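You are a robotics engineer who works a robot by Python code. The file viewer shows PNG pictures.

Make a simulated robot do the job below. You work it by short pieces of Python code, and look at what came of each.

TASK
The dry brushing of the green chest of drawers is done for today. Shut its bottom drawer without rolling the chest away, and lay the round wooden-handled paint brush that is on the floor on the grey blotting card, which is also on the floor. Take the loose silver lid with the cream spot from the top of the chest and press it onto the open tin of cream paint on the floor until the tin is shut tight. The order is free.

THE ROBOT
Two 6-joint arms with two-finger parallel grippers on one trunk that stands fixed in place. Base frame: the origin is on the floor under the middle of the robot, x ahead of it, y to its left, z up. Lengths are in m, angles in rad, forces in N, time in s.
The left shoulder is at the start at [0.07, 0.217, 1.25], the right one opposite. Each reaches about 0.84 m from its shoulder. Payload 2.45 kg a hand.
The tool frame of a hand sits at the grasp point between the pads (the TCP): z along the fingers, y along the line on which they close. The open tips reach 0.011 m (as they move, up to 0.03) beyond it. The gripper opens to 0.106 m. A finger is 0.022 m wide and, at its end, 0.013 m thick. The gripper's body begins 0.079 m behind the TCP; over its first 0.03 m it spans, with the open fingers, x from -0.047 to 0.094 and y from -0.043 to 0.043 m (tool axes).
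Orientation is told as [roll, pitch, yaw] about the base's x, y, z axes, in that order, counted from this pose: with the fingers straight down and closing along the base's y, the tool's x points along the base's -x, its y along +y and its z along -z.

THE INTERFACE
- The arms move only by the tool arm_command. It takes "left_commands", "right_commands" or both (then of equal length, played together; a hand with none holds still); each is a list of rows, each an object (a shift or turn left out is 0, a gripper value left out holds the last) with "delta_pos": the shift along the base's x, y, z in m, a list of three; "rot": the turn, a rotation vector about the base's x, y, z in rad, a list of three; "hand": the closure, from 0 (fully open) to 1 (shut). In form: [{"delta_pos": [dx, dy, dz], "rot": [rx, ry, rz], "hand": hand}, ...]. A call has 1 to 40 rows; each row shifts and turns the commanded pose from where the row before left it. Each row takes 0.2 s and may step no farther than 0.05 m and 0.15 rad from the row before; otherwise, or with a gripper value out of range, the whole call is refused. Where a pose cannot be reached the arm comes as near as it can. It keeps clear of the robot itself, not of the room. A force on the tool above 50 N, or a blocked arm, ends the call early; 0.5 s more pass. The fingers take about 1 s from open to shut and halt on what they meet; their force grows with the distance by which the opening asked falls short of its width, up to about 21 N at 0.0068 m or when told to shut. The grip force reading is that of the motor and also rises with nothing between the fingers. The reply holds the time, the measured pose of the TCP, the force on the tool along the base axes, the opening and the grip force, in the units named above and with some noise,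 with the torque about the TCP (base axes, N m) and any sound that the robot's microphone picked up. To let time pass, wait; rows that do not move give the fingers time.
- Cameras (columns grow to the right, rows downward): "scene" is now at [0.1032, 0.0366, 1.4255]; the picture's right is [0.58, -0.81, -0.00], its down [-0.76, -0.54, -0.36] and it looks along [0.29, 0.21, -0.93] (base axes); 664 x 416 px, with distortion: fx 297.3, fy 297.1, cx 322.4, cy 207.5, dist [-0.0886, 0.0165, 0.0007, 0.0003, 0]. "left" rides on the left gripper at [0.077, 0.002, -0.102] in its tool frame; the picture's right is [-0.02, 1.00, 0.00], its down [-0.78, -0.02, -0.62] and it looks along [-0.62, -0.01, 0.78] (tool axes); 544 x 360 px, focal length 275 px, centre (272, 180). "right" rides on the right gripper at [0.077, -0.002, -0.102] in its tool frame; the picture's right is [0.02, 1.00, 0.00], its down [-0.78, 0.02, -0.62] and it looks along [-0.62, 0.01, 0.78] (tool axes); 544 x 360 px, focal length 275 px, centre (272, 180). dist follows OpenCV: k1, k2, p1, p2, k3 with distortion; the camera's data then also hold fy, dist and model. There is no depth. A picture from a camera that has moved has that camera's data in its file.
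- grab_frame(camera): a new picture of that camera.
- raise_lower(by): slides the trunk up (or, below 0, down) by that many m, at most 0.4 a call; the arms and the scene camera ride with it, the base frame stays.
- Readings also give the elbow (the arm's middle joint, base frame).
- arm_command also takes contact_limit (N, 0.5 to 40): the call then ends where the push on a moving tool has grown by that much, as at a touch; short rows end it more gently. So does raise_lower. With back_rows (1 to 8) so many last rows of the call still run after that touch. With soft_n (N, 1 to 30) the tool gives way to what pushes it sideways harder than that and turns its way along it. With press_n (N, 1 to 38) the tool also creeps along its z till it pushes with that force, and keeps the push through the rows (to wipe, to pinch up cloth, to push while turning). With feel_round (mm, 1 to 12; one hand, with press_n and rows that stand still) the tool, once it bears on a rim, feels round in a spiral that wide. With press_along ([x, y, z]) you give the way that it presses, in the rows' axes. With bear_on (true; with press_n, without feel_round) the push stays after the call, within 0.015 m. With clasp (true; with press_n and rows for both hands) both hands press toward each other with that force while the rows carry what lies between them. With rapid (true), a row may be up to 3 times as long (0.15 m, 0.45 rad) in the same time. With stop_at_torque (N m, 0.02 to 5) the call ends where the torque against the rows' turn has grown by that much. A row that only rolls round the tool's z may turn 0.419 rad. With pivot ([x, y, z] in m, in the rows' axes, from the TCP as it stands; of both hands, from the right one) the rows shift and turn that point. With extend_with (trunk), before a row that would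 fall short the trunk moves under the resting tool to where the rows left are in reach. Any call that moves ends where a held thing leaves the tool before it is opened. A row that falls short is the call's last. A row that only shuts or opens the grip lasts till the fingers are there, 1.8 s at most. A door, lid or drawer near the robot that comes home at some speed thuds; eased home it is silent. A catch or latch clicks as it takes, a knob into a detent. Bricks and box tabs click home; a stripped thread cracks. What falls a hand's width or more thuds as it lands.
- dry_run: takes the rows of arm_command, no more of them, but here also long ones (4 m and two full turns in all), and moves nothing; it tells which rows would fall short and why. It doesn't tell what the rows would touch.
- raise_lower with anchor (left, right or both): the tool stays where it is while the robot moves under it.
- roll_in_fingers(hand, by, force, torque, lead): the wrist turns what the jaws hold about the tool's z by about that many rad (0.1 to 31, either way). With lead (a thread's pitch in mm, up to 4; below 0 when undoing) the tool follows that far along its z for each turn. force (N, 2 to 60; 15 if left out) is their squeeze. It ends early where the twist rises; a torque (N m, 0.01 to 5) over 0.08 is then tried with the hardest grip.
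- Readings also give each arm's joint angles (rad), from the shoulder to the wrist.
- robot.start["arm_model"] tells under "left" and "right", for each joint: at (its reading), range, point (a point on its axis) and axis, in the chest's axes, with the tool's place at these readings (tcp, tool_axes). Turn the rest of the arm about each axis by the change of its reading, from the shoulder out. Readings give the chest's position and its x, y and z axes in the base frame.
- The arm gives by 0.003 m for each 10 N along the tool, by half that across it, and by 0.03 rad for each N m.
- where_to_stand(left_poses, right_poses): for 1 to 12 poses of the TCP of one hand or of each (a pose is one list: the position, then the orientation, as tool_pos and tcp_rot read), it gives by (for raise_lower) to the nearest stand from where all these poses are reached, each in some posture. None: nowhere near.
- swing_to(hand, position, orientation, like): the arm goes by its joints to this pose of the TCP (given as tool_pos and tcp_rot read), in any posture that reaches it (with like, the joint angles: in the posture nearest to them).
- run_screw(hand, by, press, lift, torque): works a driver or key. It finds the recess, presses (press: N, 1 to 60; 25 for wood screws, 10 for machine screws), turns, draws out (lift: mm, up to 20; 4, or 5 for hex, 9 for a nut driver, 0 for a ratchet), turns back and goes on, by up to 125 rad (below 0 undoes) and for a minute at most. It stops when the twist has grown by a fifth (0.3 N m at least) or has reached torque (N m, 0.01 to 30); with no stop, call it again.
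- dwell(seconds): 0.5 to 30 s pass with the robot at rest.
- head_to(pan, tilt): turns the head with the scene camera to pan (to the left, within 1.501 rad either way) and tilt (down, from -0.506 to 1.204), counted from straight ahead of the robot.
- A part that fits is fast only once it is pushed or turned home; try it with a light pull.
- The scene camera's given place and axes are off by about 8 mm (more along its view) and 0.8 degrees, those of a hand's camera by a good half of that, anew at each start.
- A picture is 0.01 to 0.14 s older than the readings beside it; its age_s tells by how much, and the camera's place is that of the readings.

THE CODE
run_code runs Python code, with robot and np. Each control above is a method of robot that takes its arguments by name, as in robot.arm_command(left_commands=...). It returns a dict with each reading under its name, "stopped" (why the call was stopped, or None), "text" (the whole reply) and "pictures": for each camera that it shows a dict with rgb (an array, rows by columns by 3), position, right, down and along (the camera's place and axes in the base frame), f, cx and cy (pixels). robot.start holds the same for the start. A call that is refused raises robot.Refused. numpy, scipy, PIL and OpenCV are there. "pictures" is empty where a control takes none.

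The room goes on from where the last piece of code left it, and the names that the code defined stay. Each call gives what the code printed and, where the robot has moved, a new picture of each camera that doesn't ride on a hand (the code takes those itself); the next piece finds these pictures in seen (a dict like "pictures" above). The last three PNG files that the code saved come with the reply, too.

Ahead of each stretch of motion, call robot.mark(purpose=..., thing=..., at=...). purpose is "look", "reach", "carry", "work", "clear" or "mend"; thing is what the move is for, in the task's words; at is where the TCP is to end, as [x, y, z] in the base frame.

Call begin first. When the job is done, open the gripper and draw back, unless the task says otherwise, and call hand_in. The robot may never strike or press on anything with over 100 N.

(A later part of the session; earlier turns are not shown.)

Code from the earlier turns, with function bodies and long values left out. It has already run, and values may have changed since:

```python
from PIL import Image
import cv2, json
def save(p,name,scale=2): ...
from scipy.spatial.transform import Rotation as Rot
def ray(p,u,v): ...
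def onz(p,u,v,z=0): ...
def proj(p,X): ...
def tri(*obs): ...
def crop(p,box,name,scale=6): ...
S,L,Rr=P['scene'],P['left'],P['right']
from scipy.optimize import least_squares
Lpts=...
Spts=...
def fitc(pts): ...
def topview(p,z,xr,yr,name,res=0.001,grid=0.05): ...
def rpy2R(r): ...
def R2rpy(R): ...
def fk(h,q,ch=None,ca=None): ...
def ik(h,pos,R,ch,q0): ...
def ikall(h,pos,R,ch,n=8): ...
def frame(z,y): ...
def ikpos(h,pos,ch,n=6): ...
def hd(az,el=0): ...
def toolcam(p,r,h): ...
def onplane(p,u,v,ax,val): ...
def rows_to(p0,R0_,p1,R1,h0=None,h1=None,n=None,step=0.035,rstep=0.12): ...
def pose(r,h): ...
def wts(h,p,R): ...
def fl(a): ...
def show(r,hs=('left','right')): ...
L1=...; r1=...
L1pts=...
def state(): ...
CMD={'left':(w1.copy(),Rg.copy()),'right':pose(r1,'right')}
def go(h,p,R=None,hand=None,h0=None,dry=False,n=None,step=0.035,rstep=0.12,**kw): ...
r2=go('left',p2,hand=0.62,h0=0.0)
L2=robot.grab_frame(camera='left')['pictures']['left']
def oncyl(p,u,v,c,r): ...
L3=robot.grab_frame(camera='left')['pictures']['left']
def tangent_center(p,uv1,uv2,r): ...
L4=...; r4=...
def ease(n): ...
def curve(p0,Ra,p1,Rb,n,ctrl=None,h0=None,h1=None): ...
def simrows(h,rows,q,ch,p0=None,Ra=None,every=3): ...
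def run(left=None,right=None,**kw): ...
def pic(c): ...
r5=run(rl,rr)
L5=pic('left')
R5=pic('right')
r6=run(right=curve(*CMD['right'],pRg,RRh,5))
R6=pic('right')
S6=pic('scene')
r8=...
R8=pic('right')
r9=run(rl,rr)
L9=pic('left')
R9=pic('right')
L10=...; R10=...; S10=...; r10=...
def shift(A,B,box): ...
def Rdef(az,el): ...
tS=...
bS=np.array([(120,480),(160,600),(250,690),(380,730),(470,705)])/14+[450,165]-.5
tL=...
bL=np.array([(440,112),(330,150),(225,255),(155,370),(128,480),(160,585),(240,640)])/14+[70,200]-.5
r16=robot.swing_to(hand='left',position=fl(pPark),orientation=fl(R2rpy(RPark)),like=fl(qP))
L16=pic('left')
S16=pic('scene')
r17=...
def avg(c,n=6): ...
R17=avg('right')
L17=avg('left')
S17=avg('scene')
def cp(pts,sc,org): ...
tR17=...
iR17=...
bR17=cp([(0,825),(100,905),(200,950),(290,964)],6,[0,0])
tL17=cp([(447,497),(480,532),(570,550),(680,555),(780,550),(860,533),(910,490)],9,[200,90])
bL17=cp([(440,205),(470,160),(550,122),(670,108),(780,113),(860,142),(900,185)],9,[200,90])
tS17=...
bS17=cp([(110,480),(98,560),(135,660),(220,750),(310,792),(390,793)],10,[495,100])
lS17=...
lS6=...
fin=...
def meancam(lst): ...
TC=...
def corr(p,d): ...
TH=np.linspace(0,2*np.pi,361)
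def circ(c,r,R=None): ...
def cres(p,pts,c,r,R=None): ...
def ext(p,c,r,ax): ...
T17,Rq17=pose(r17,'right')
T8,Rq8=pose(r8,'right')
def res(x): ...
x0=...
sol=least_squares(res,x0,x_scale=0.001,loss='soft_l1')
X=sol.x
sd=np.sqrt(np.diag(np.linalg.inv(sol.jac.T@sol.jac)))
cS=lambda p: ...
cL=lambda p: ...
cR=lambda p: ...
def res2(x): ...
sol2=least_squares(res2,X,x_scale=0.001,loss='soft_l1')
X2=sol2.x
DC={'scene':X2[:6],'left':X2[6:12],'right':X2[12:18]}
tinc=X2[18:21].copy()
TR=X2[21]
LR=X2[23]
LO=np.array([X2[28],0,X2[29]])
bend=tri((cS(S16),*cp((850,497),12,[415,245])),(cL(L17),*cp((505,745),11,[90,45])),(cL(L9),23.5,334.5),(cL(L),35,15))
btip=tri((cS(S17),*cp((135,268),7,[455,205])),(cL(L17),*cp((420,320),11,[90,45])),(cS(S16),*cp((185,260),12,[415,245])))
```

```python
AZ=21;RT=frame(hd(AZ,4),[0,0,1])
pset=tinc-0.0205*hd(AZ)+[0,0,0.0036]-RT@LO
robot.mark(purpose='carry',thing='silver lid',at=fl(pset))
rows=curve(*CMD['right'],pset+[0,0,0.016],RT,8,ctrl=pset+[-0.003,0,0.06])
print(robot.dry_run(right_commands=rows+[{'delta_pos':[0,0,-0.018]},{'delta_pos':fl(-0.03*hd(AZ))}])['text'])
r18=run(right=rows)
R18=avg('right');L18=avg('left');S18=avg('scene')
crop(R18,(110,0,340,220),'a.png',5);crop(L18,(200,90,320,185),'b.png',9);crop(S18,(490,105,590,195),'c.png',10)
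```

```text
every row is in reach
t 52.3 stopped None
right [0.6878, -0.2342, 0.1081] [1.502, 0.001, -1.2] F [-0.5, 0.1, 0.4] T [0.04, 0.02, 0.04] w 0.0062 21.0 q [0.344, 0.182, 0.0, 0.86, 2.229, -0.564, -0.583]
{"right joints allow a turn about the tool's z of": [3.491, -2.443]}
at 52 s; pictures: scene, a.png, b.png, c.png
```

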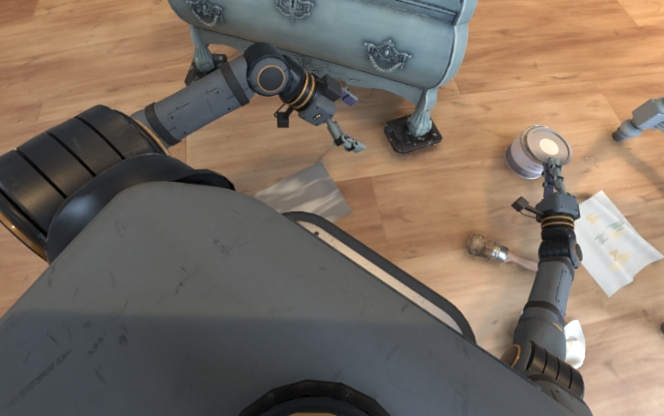

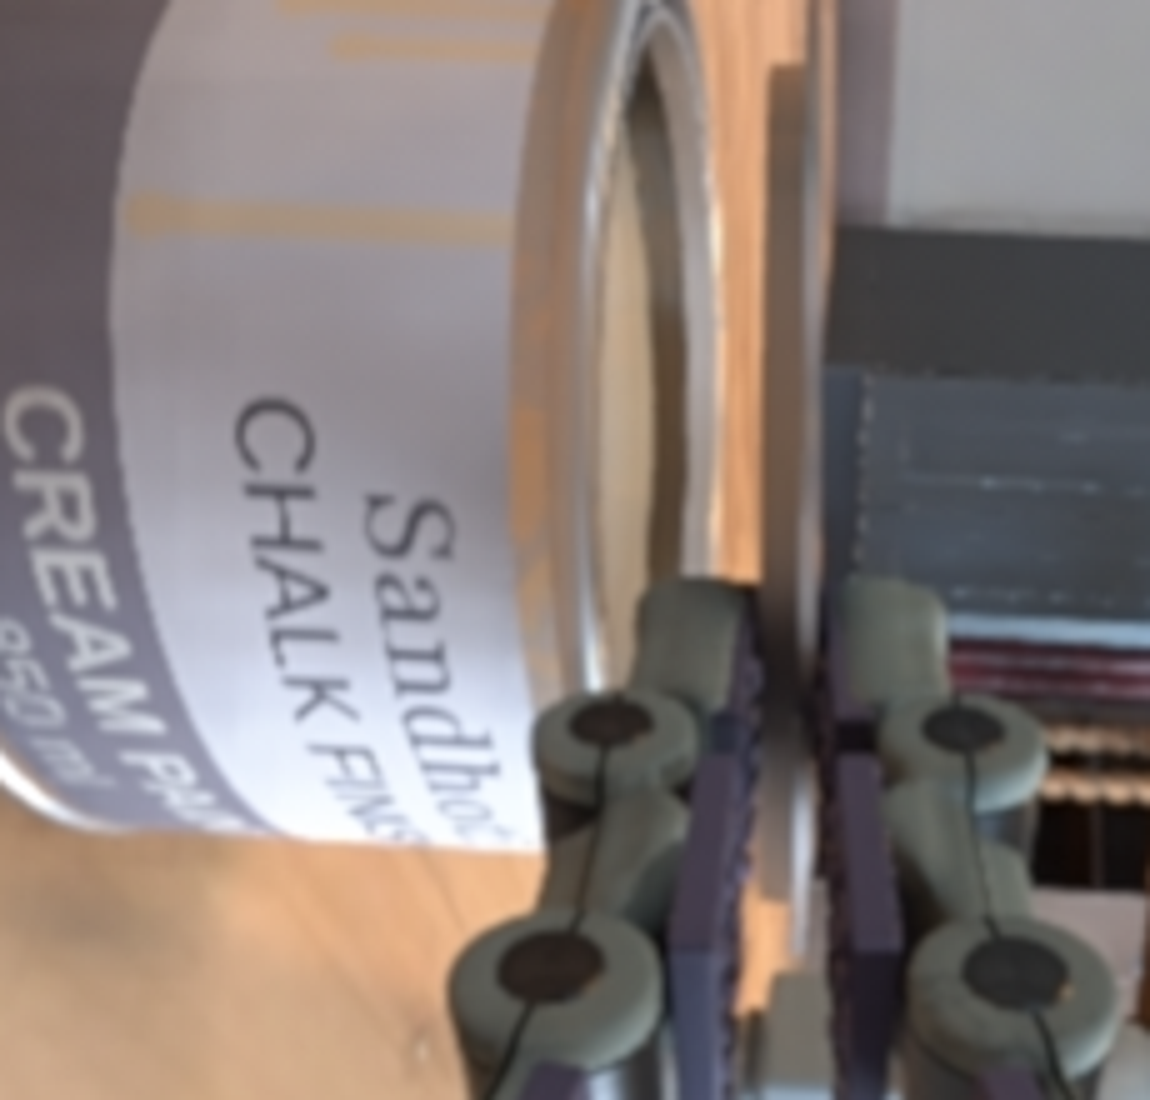

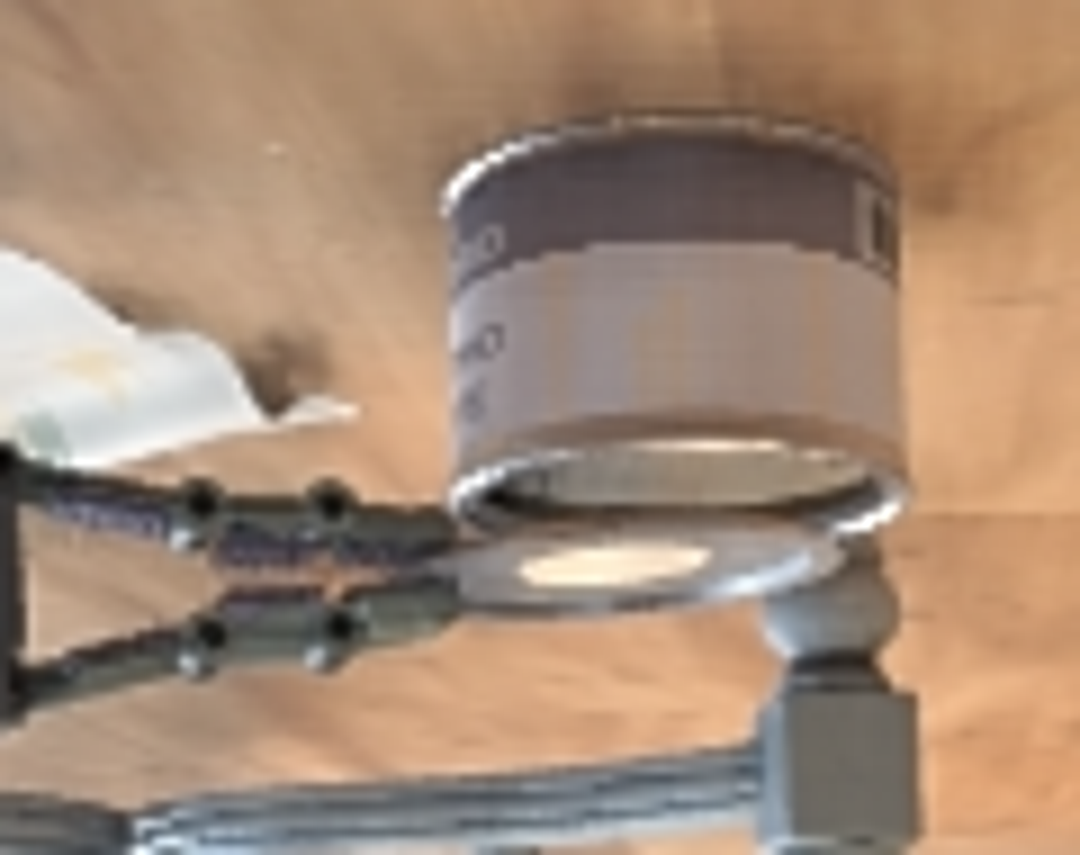

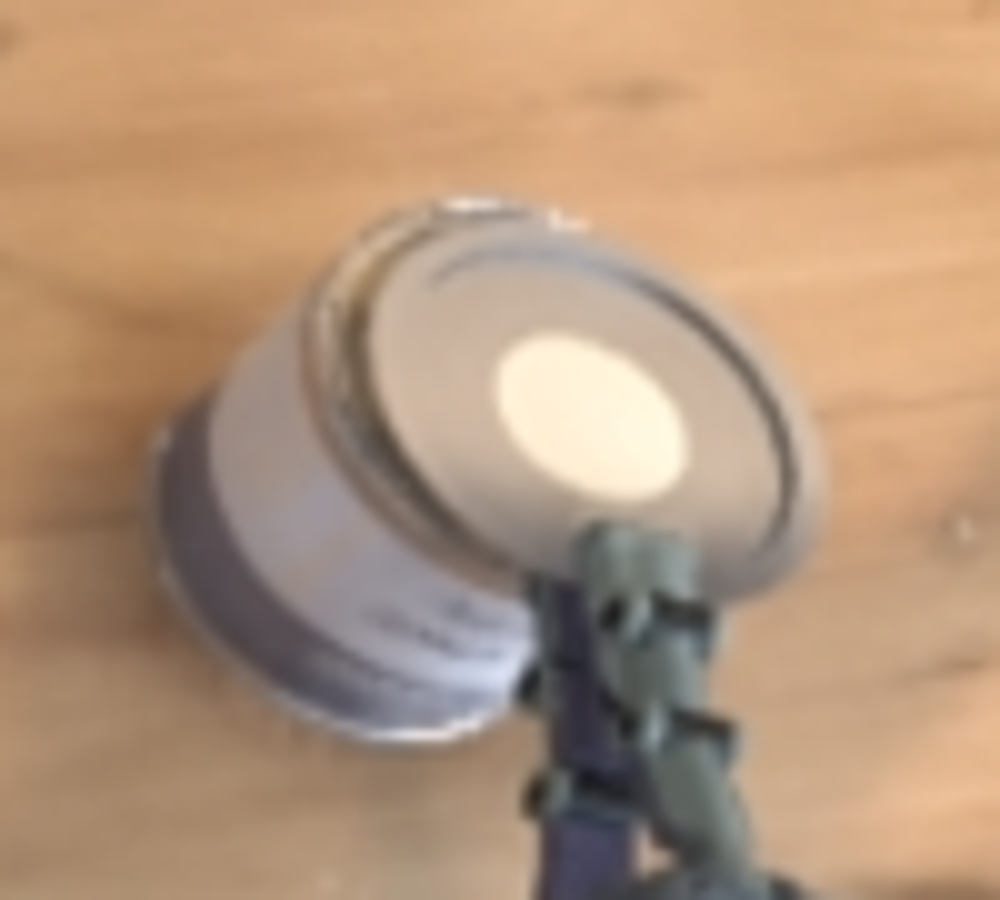

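```python
def overlay(p,box,name,scale,curves):
    im=np.array(Image.fromarray(p['rgb']).crop(box).resize(((box[2]-box[0])*scale,(box[3]-box[1])*scale),Image.BICUBIC))
    for pts,col in curves:
        uv=(proj(p,pts)+.5-box[:2])*scale
        for q in uv[::(5 if len(uv)>100 else 1)]: cv2.circle(im,(int(round(q[0])),int(round(q[1]))),2,col,-1)
    Image.fromarray(im).save(name)
T,R=pose(r18,'right');Rl_=R@np.array([[1,0,0],[0,0,1],[0,1,0]]).T
cv=[(circ(tinc-[0,0,.001],TR),(255,0,0)),(circ(tinc,0.054),(255,0,255)),(circ(np.r_[tinc[:2],.001],TR),(255,0,0)),(circ(T+R@(LO+[0,0.003,0]),LR,Rl_),(0,255,0)),(np.array([T+R@np.array([x,y,0.029]) for x in (-.011,.011) for y in (-.003,.003)]),(0,255,255))]
overlay(cR(R18),(110,0,340,220),'a.png',5,cv);overlay(cL(L18),(200,90,320,185),'b.png',9,cv);overlay(cS(S18),(490,105,590,195),'c.png',10,cv)
```

```text
at 52 s; pictures: a.png, b.png, c.png
```

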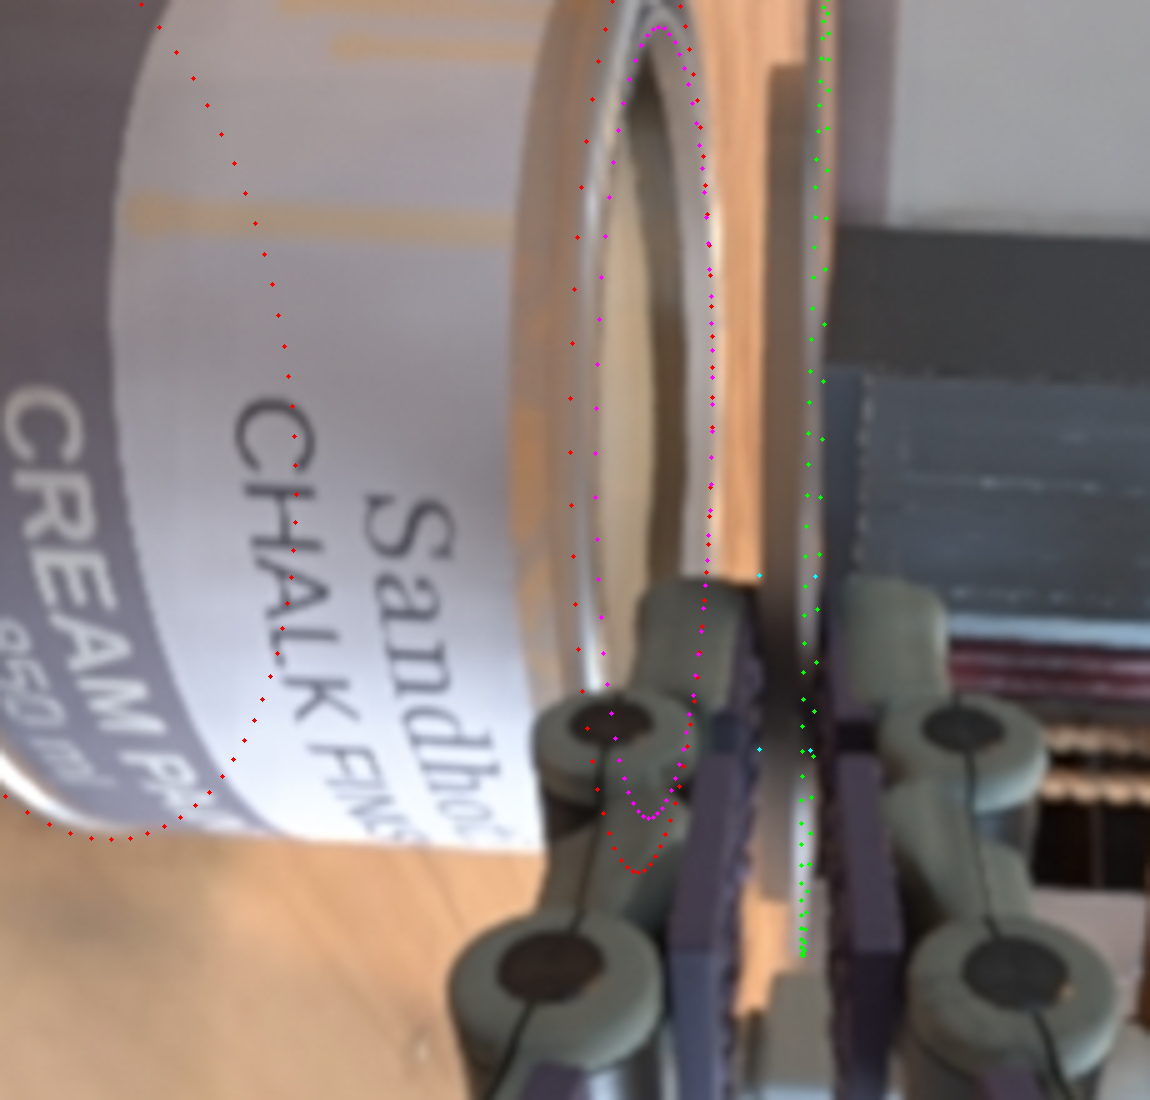

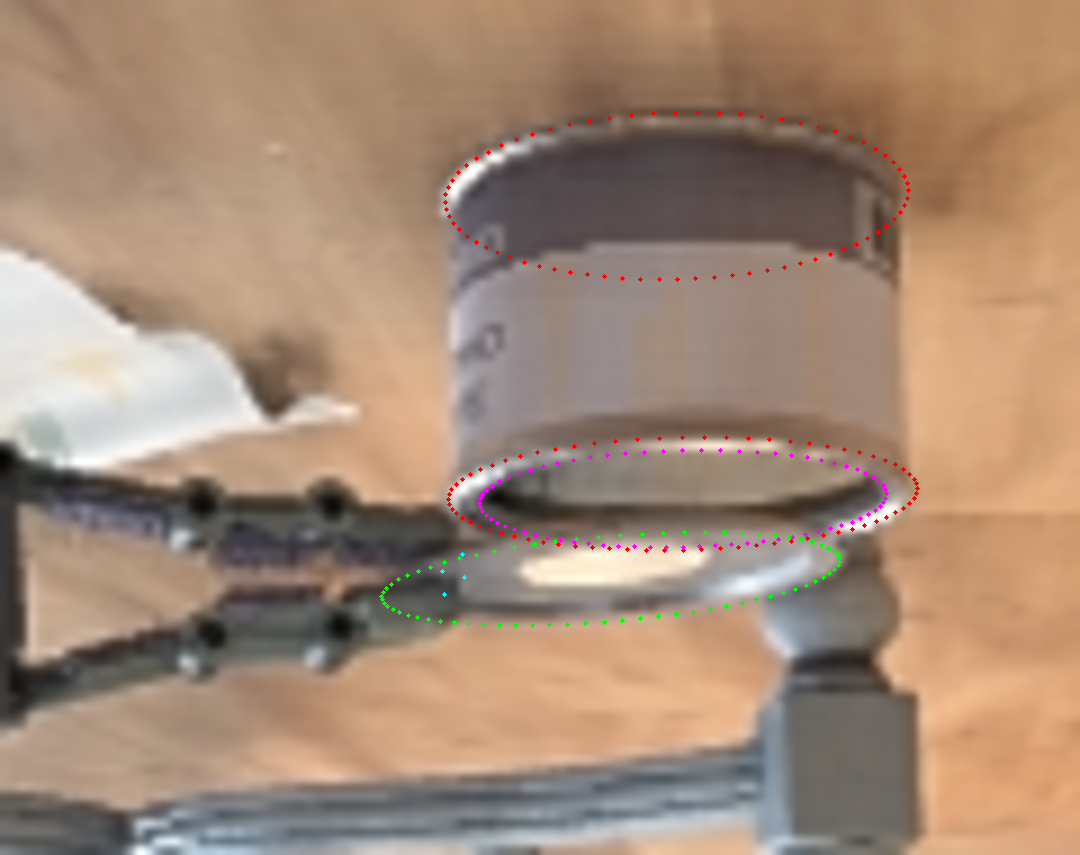

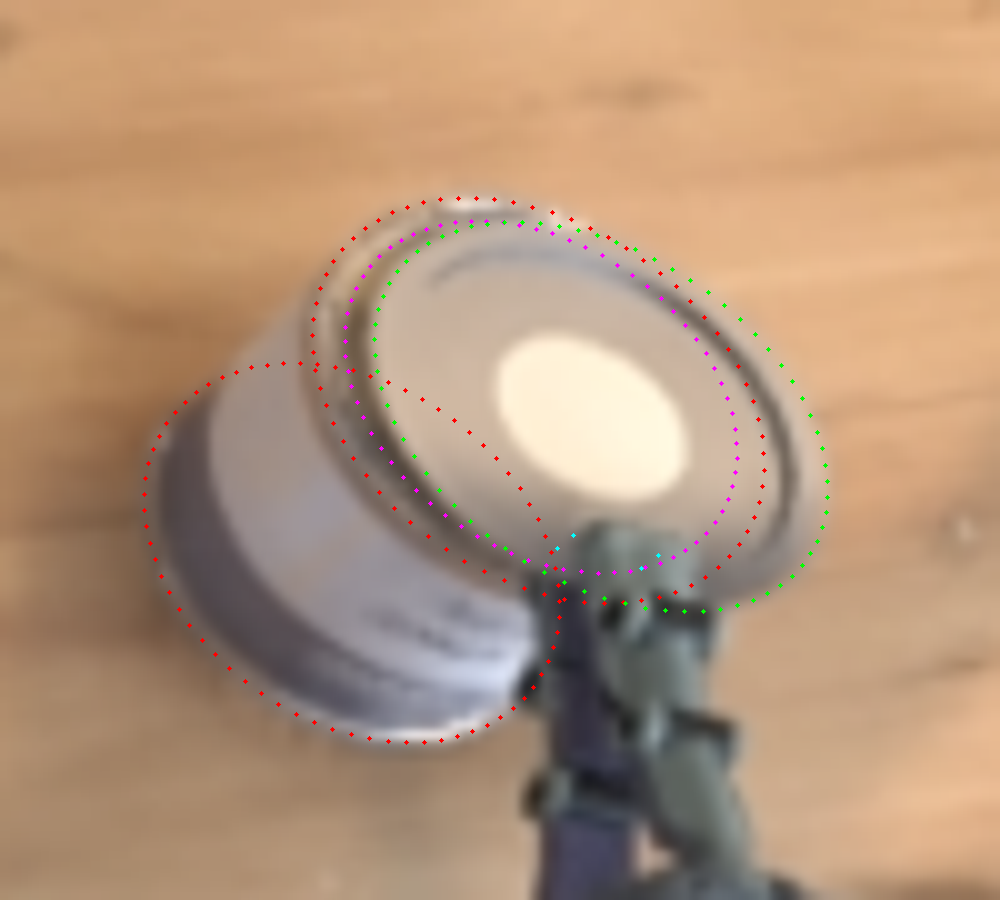

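```python
r19=run(right=[{'delta_pos':[0,0,-0.004]}]*2+[{'delta_pos':[0,0,-0.0013]}]*8,contact_limit=2.0)
print(pset)
def look3():
    global Rn,Ln,Sn
    Rn=avg('right',4);Ln=avg('left',4);Sn=avg('scene',4)
    crop(Rn,(110,0,340,220),'a.png',5);crop(Ln,(200,90,320,185),'b.png',9);crop(Sn,(490,105,590,195),'c.png',10)
look3()
```

```text
t 55.0 stopped stopped in row 10 (right hand): the force on the tool changed by as much as was asked; the commanded pose now lies on the row's line, as far along as the tool got
right [0.6873, -0.2347, 0.0913] [1.501, 0.0, -1.202] F [0.3, 0.3, -0.2] T [0.02, 0.03, -0.03] w 0.0062 21.2 q [0.389, 0.173, 0.0, 0.738, 2.307, -0.613, -0.691]
{"right joints allow a turn about the tool's z of": [3.665, -2.269], 'stopped in row 10 (right hand)': "the force on the tool changed by as much as was asked; the commanded pose now lies on the row's line, as far along as the tool got"}
[ 0.6881 -0.2344  0.092 ]
at 55 s; pictures: scene, a.png, b.png, c.png
```

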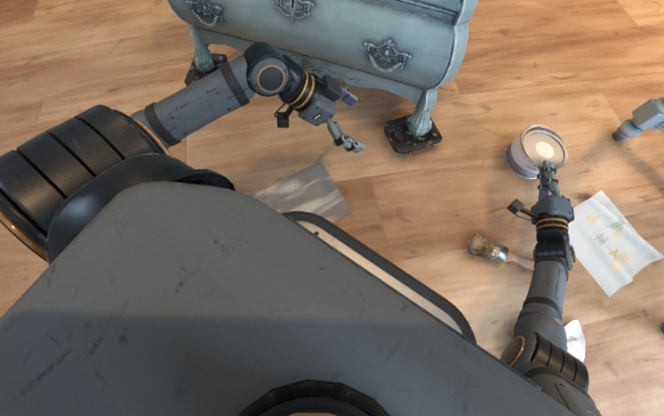

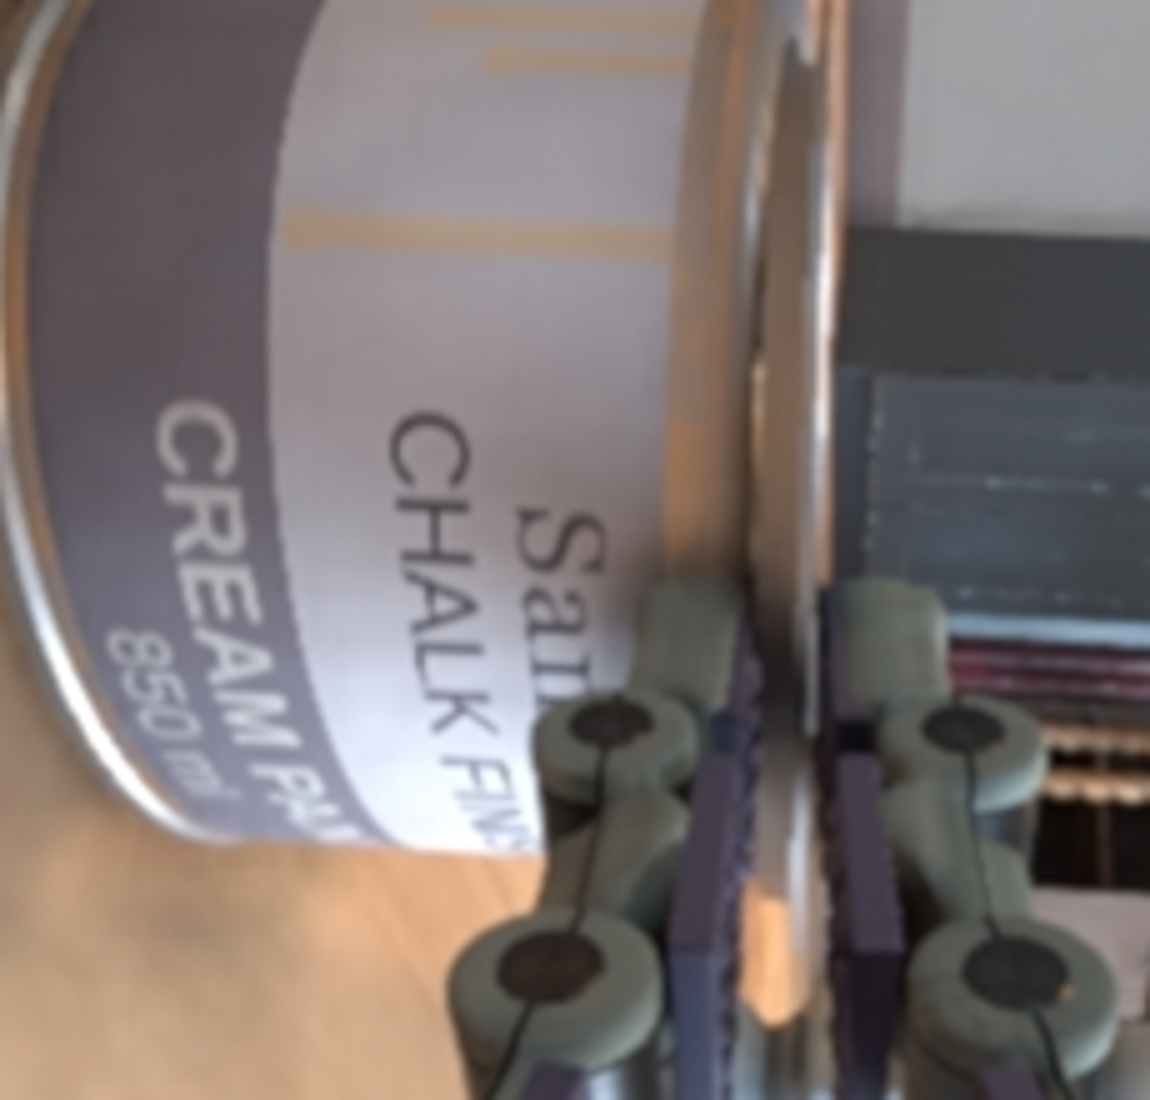

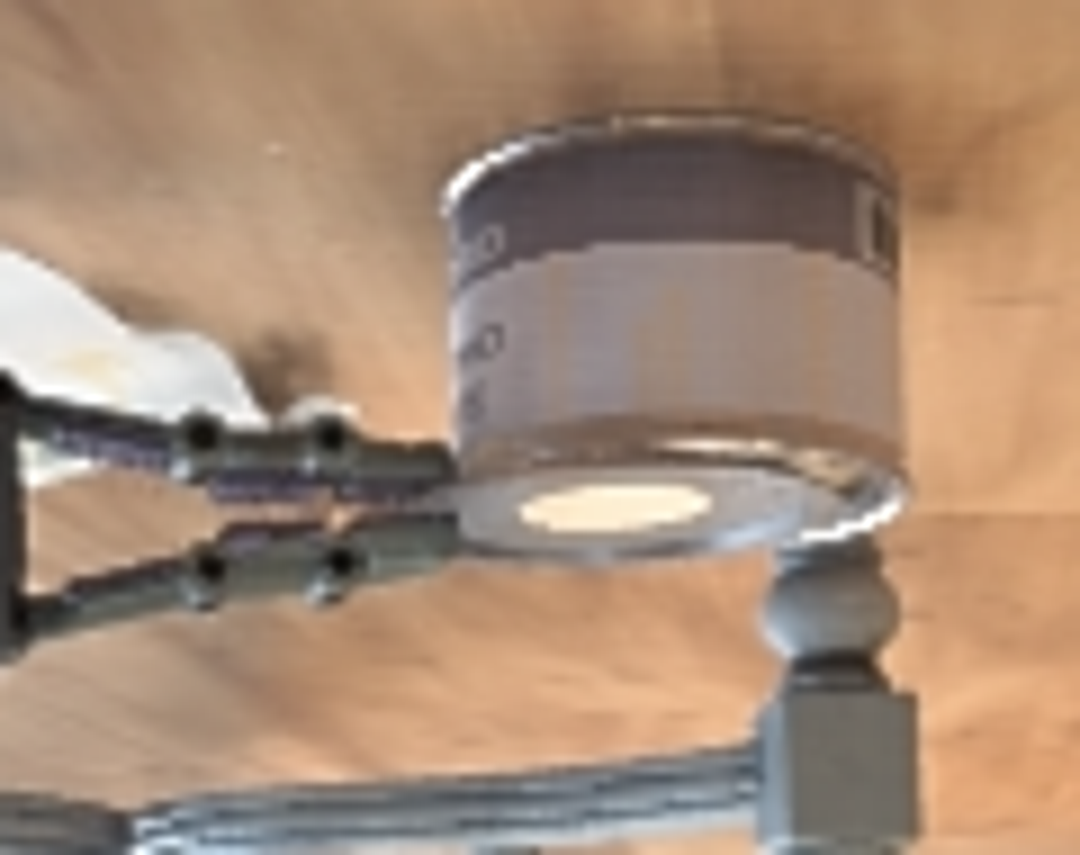

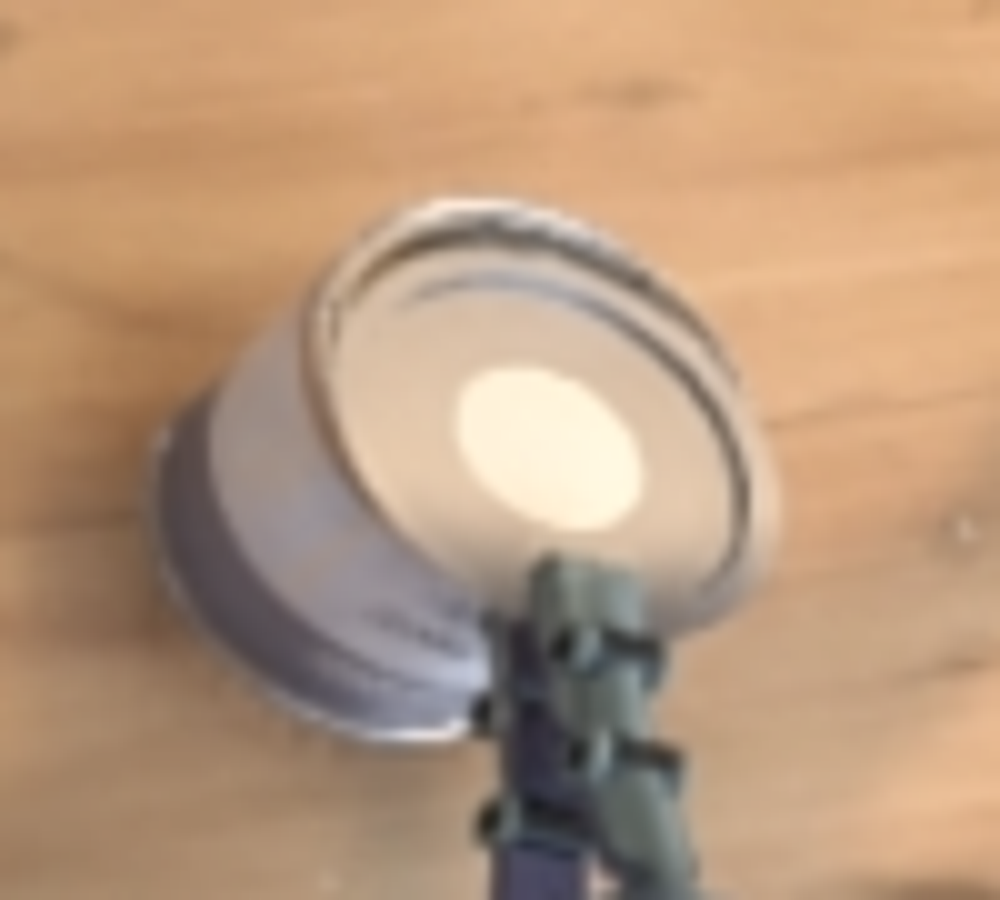

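```python
r20=run(right=[{'hand':0.80}])
look3()
```

```text
t 55.8 stopped None
right [0.6883, -0.2343, 0.0934] [1.501, -0.001, -1.2] F [-0.4, 0.0, 0.4] T [-0.01, -0.01, 0.03] w 0.021 0.1 q [0.386, 0.173, 0.0, 0.745, 2.3, -0.607, -0.684]
left_mean force [-0.1, 0.03, 0.4]
right_mean force [-0.09, 0.0, -0.12]
{"right joints allow a turn about the tool's z of": [3.665, -2.269]}
at 56 s; pictures: scene, a.png, b.png, c.png
```

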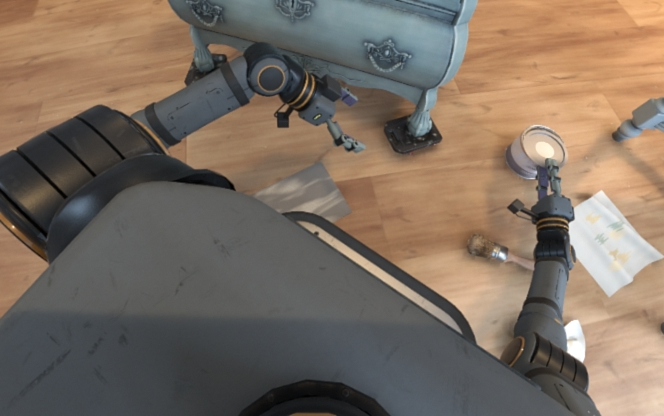

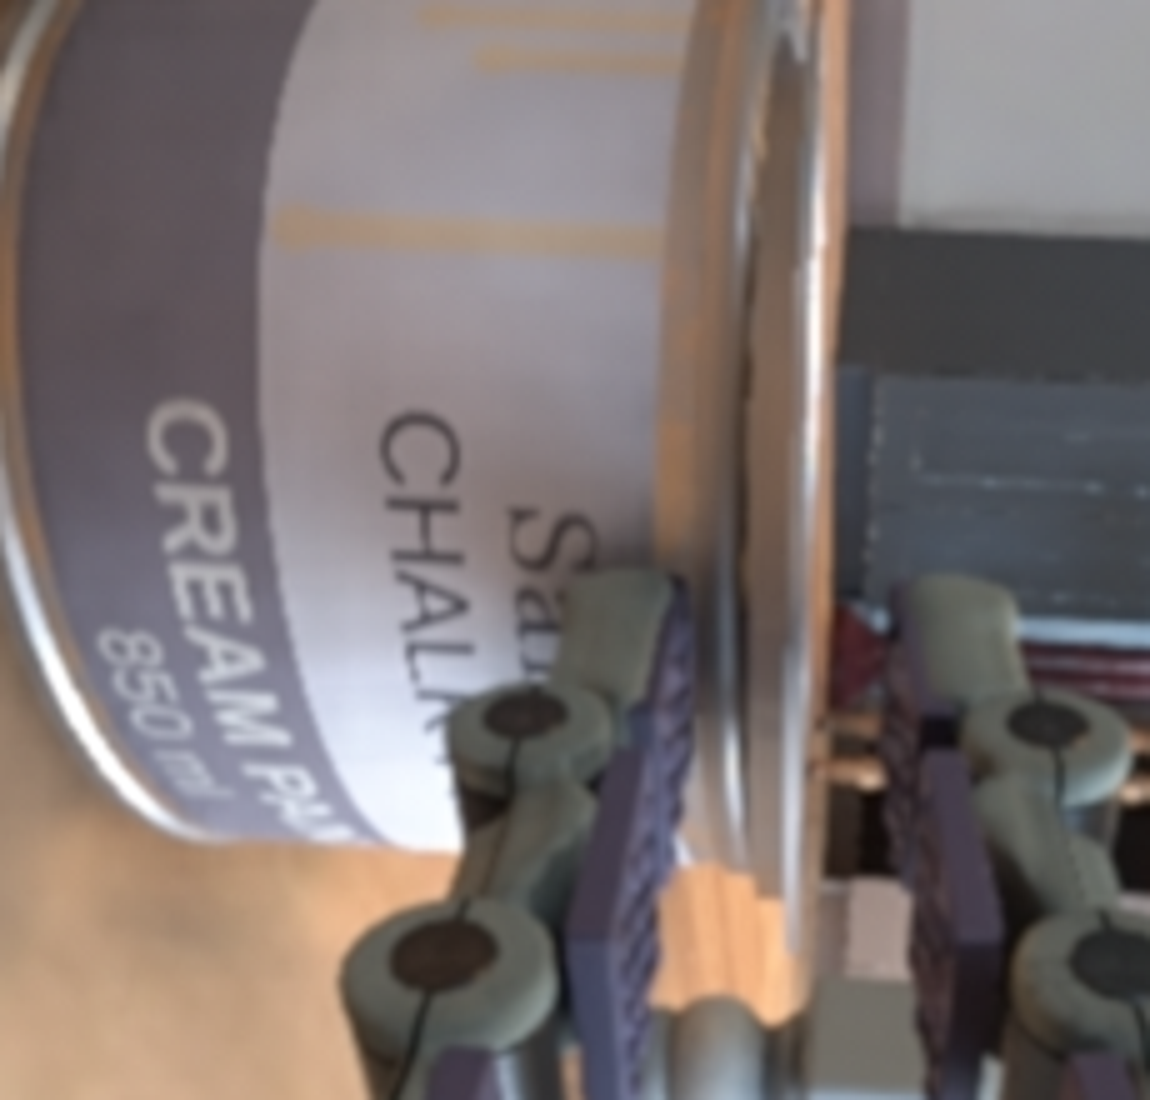

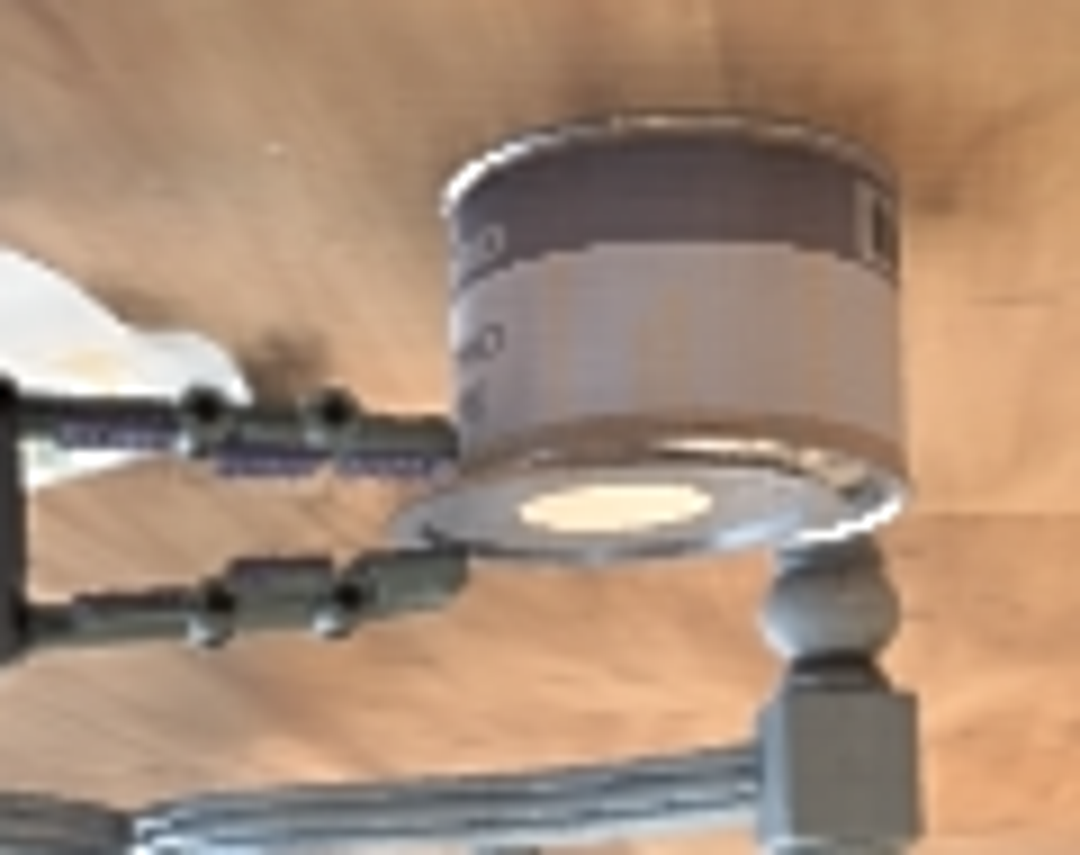

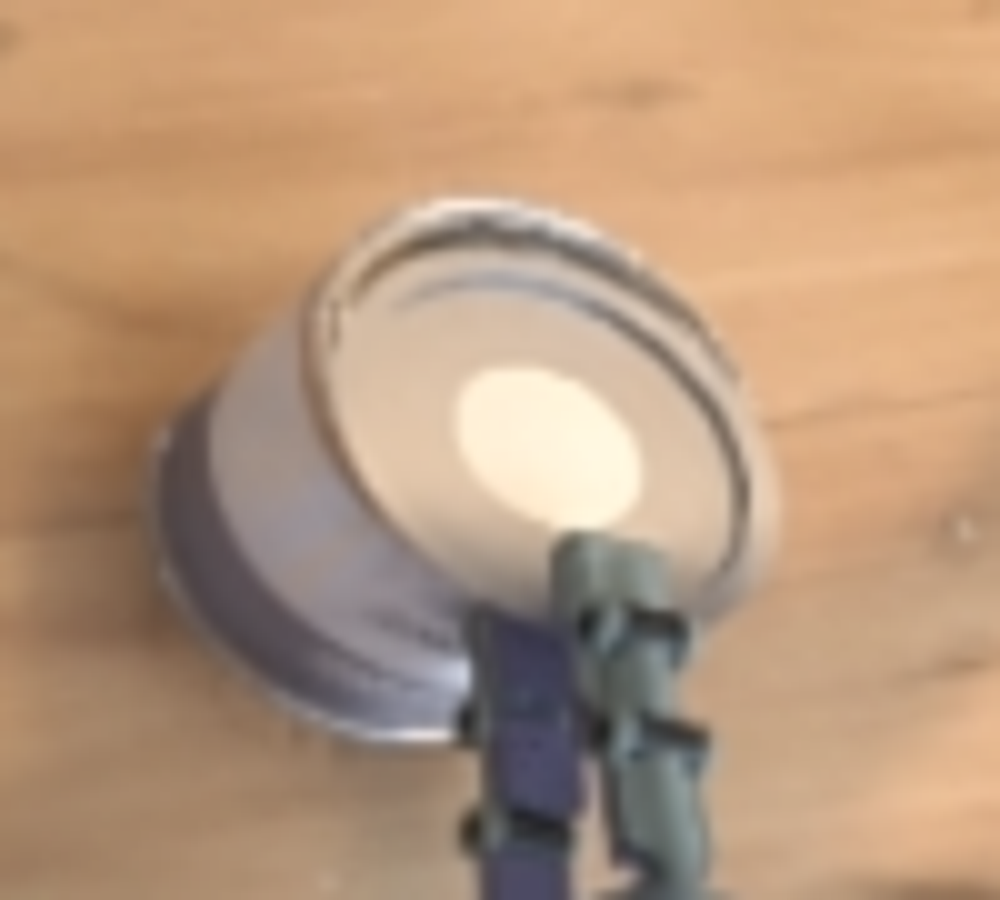

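```python
S20,L20,R20=Sn,Ln,Rn
CP=np.array([0,-0.004,0.0295])
def tiprows(p0,Ra,c1,Rb,n,off,ctrl=None,hands=None):
    c0=p0+Ra@off;ctrl=(c0+c1)/2 if ctrl is None else ctrl;rv=Rot.from_matrix(Rb@Ra.T).as_rotvec();s=ease(n)
    P_=[(1-t)**2*c0+2*t*(1-t)*ctrl+t*t*c1-Rot.from_rotvec(rv*t).as_matrix()@Ra@off for t in s]
    rows=[{'delta_pos':fl(P_[i+1]-P_[i]),'rot':fl(rv*(s[i+1]-s[i]))} for i in range(n)]
    if hands is not None:
        for d,h in zip(rows,hands): d['hand']=float(h)
    return rows
CMD['right']=(pose(r20,'right')[0],RT)
p0=CMD['right'][0];pa=p0-0.026*hd(AZ,4)
RP=frame(hd(AZ,35),[0,0,1]);c1=np.r_[tinc[:2],0.0915]-0.086*hd(AZ)
rows=rows_to(p0,RT,pa,RT,n=3)+tiprows(pa,RT,c1,RP,6,CP,hands=[0.8,0.85,0.9,0.95,1,1])
txt=robot.dry_run(right_commands=rows+[{'delta_pos':fl(0.027*hd(AZ)-[0,0,0.004])}])['text'];print(txt)
simrows('right',rows,r20['right_joint angles'],r20['chest position'])
if txt.startswith('every'):
    robot.mark(purpose='work',thing='silver lid',at=fl(np.r_[tinc[:2],0.088]-0.06*hd(AZ)-RP@CP))
    r21=run(right=rows);look3()
```

```text
every row is in reach
0 [ 0.68  -0.237  0.094] [ 0.36  0.18  0.    0.78  2.29 -0.6  -0.67] 0.0 el [ 0.199 -0.27   0.266] wr [ 0.478 -0.315  0.109]
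3 [ 0.665 -0.243  0.097] [ 0.26  0.21  0.    0.98  2.09 -0.51 -0.42] 0.0 el [ 0.17  -0.279  0.255] wr [ 0.464 -0.321  0.126]
6 [ 0.67  -0.242  0.107] [ 0.26  0.22  0.    1.23  1.02 -0.56  0.65] 0.0 el [ 0.17  -0.282  0.256] wr [ 0.488 -0.312  0.202]
8 [ 0.673 -0.241  0.112] [ 0.32  0.21  0.    1.26  0.73 -0.74  0.91] 0.0 el [ 0.186 -0.278  0.262] wr [ 0.507 -0.304  0.236]
t 58.6 stopped None
right [0.6733, -0.2403, 0.1116] [0.956, -0.004, -1.208] F [-0.6, 0.2, 0.3] T [-0.02, -0.03, -0.02] w 0.0 17.4 q [0.302, 0.209, 0.0, 1.279, 0.721, -0.742, 0.915]
{"right joints allow a turn about the tool's z of": [2.094, -3.84]}
at 59 s; pictures: scene, a.png, b.png, c.png
```

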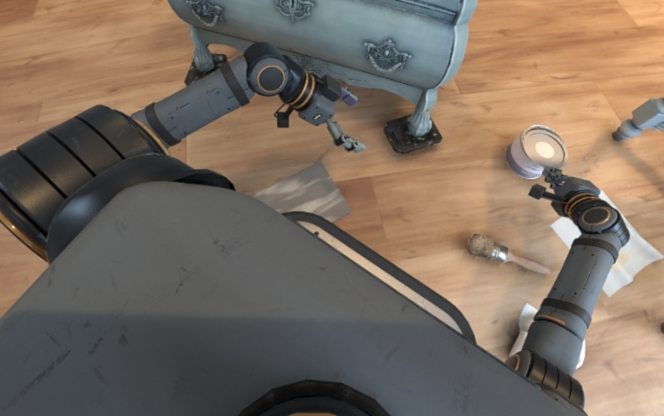

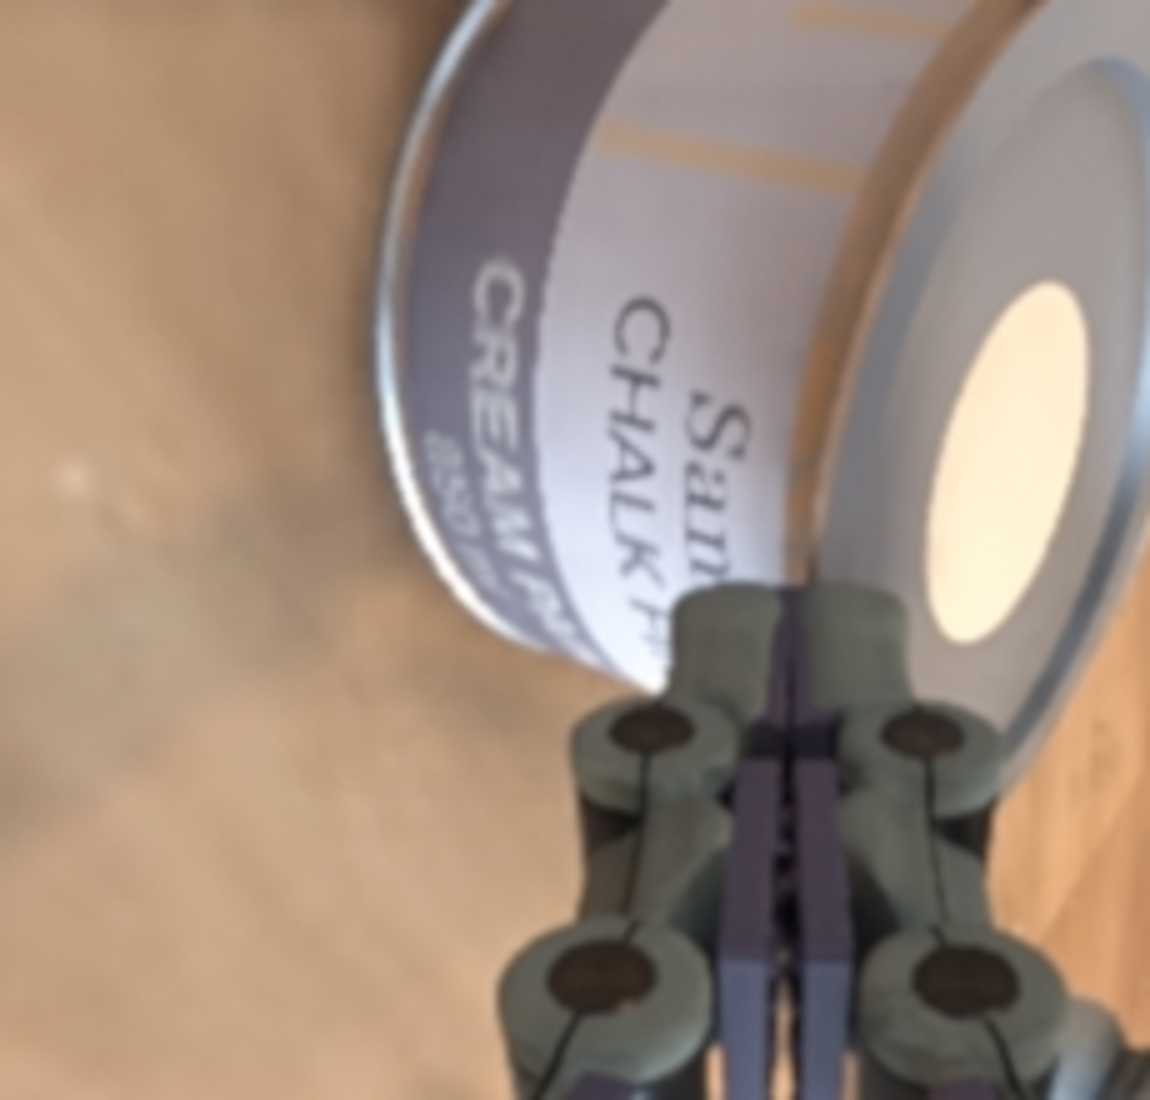

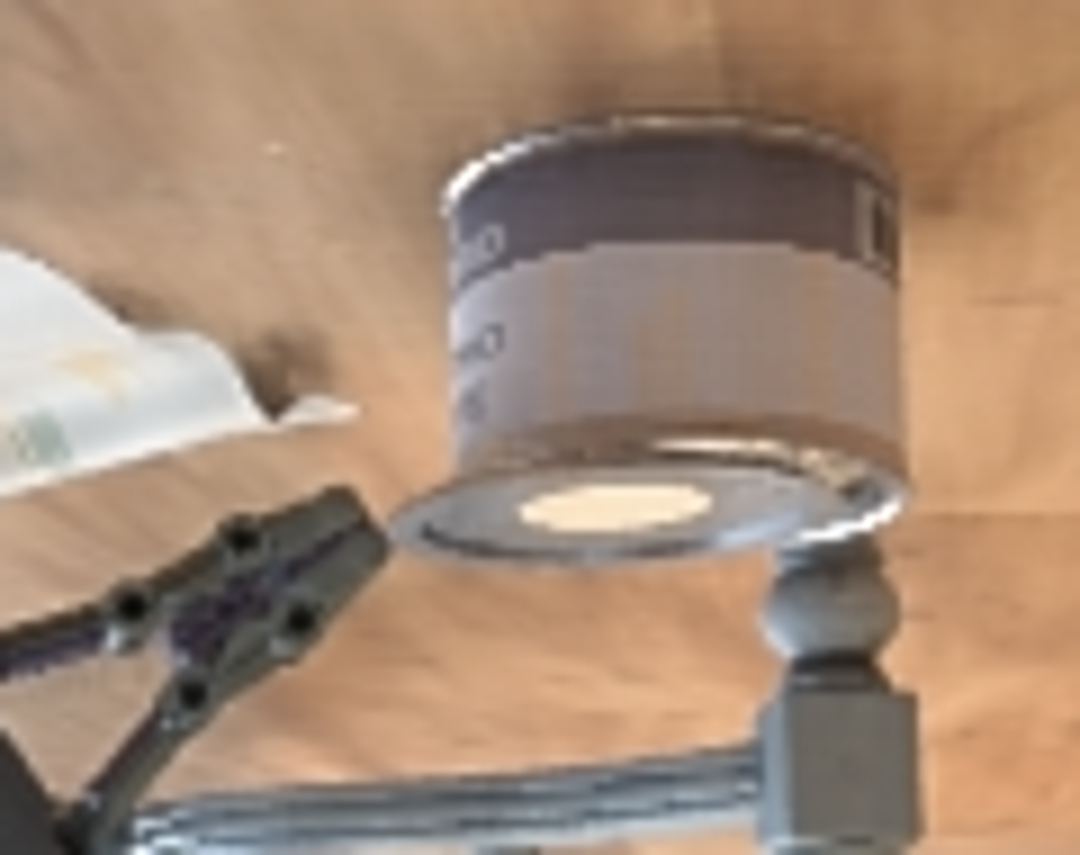

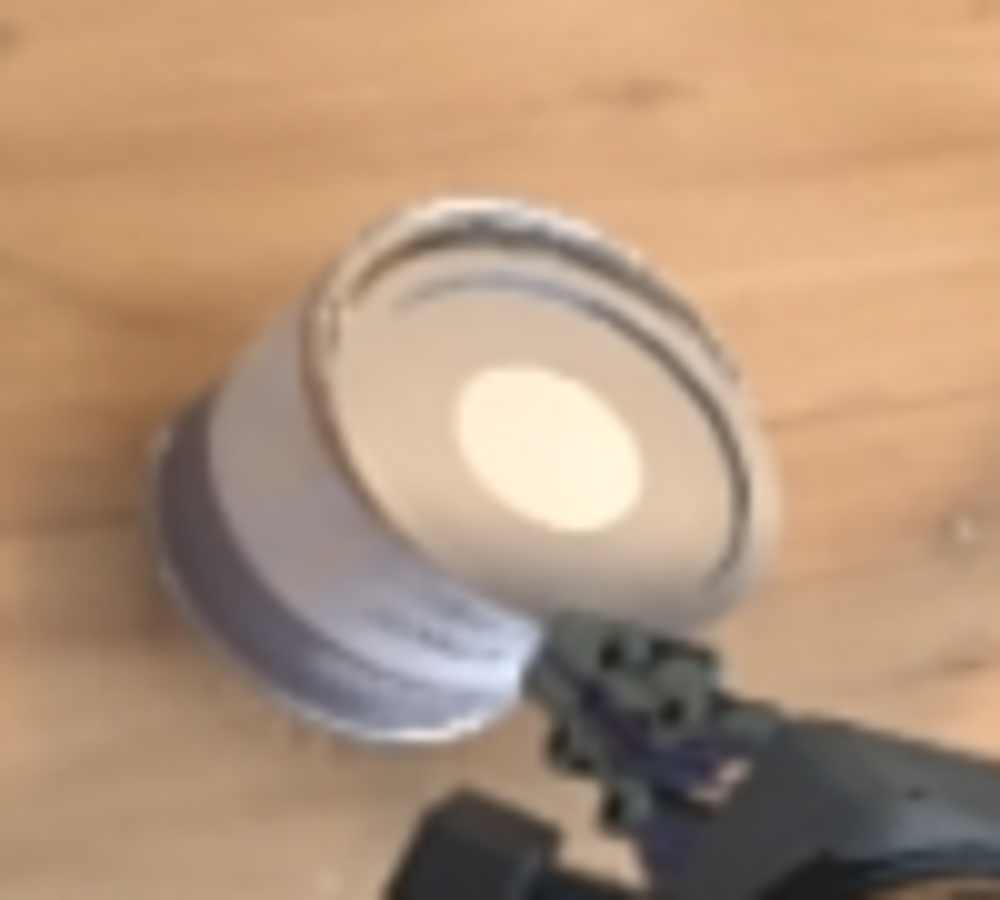

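```python
R21,L21,S21=Rn,Ln,Sn
def spot_contour(p,seed,tol=28):
    up=4;im=cv2.resize(p['rgb'],None,fx=up,fy=up,interpolation=cv2.INTER_CUBIC).astype(float)
    s=(int((seed[0]+.5)*up),int((seed[1]+.5)*up));c=im[s[1],s[0]]
    m=(np.abs(im-c).max(2)<tol).astype(np.uint8);n,lab=cv2.connectedComponents(m);m=(lab==lab[s[1],s[0]]).astype(np.uint8)
    ct=max(cv2.findContours(m,cv2.RETR_EXTERNAL,cv2.CHAIN_APPROX_NONE)[0],key=len)[:,0]
    return (ct[::max(1,len(ct)//40)]+.5)/up-.5
def lidfit(Rn,Ln,Sn,guess):
    cs=[]
    for p,tol in [(cR(Rn),40),(cL(Ln),45),(cS(Sn),28)]:
        cs.append((p,spot_contour(p,proj(p,guess)[0],tol)))
    def f(x): return np.r_[np.concatenate([cres(p,c,x[:3],x[3],Rot.from_rotvec([x[4],x[5],0]).as_matrix()) for p,c in cs])]
    s=least_squares(f,np.r_[guess,0.024,0,0],x_scale=[.001]*4+[.02]*2,loss='soft_l1');d=s.x[:3]-tinc
    print('spot',s.x,'rms',np.sqrt(np.mean(s.fun**2)).round(2),'along,left,up',np.array([d@hd(AZ),d@hd(AZ+90),d[2]]),'tilt fwd,roll deg',np.degrees([s.x[4:]@hd(AZ+90)[:2],s.x[4:]@hd(AZ)[:2]]))
    return s.x
x=lidfit(Rn,Ln,Sn,tinc-0.02*hd(AZ))
def ovl(x,r):
    Rl_=Rot.from_rotvec([x[4],x[5],0]).as_matrix();T,R=pose(r,'right')
    cv=[(circ(tinc-[0,0,.001],TR),(255,0,0)),(circ(np.r_[tinc[:2],.001],TR),(255,0,0)),(circ(x[:3]+Rl_@[0,0,0.004],LR,Rl_),(0,255,0))]
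    overlay(cR(Rn),(160,0,420,220),'a.png',5,cv)
ovl(x,r21)
```

```text
spot [ 0.7567 -0.2088  0.0867  0.0252 -0.0201  0.0477] rms 0.44 along,left,up [-0.0187 -0.0001  0.0032] tilt fwd,roll deg [ 2.9626 -0.0992]
at 59 s; pictures: a.png
```

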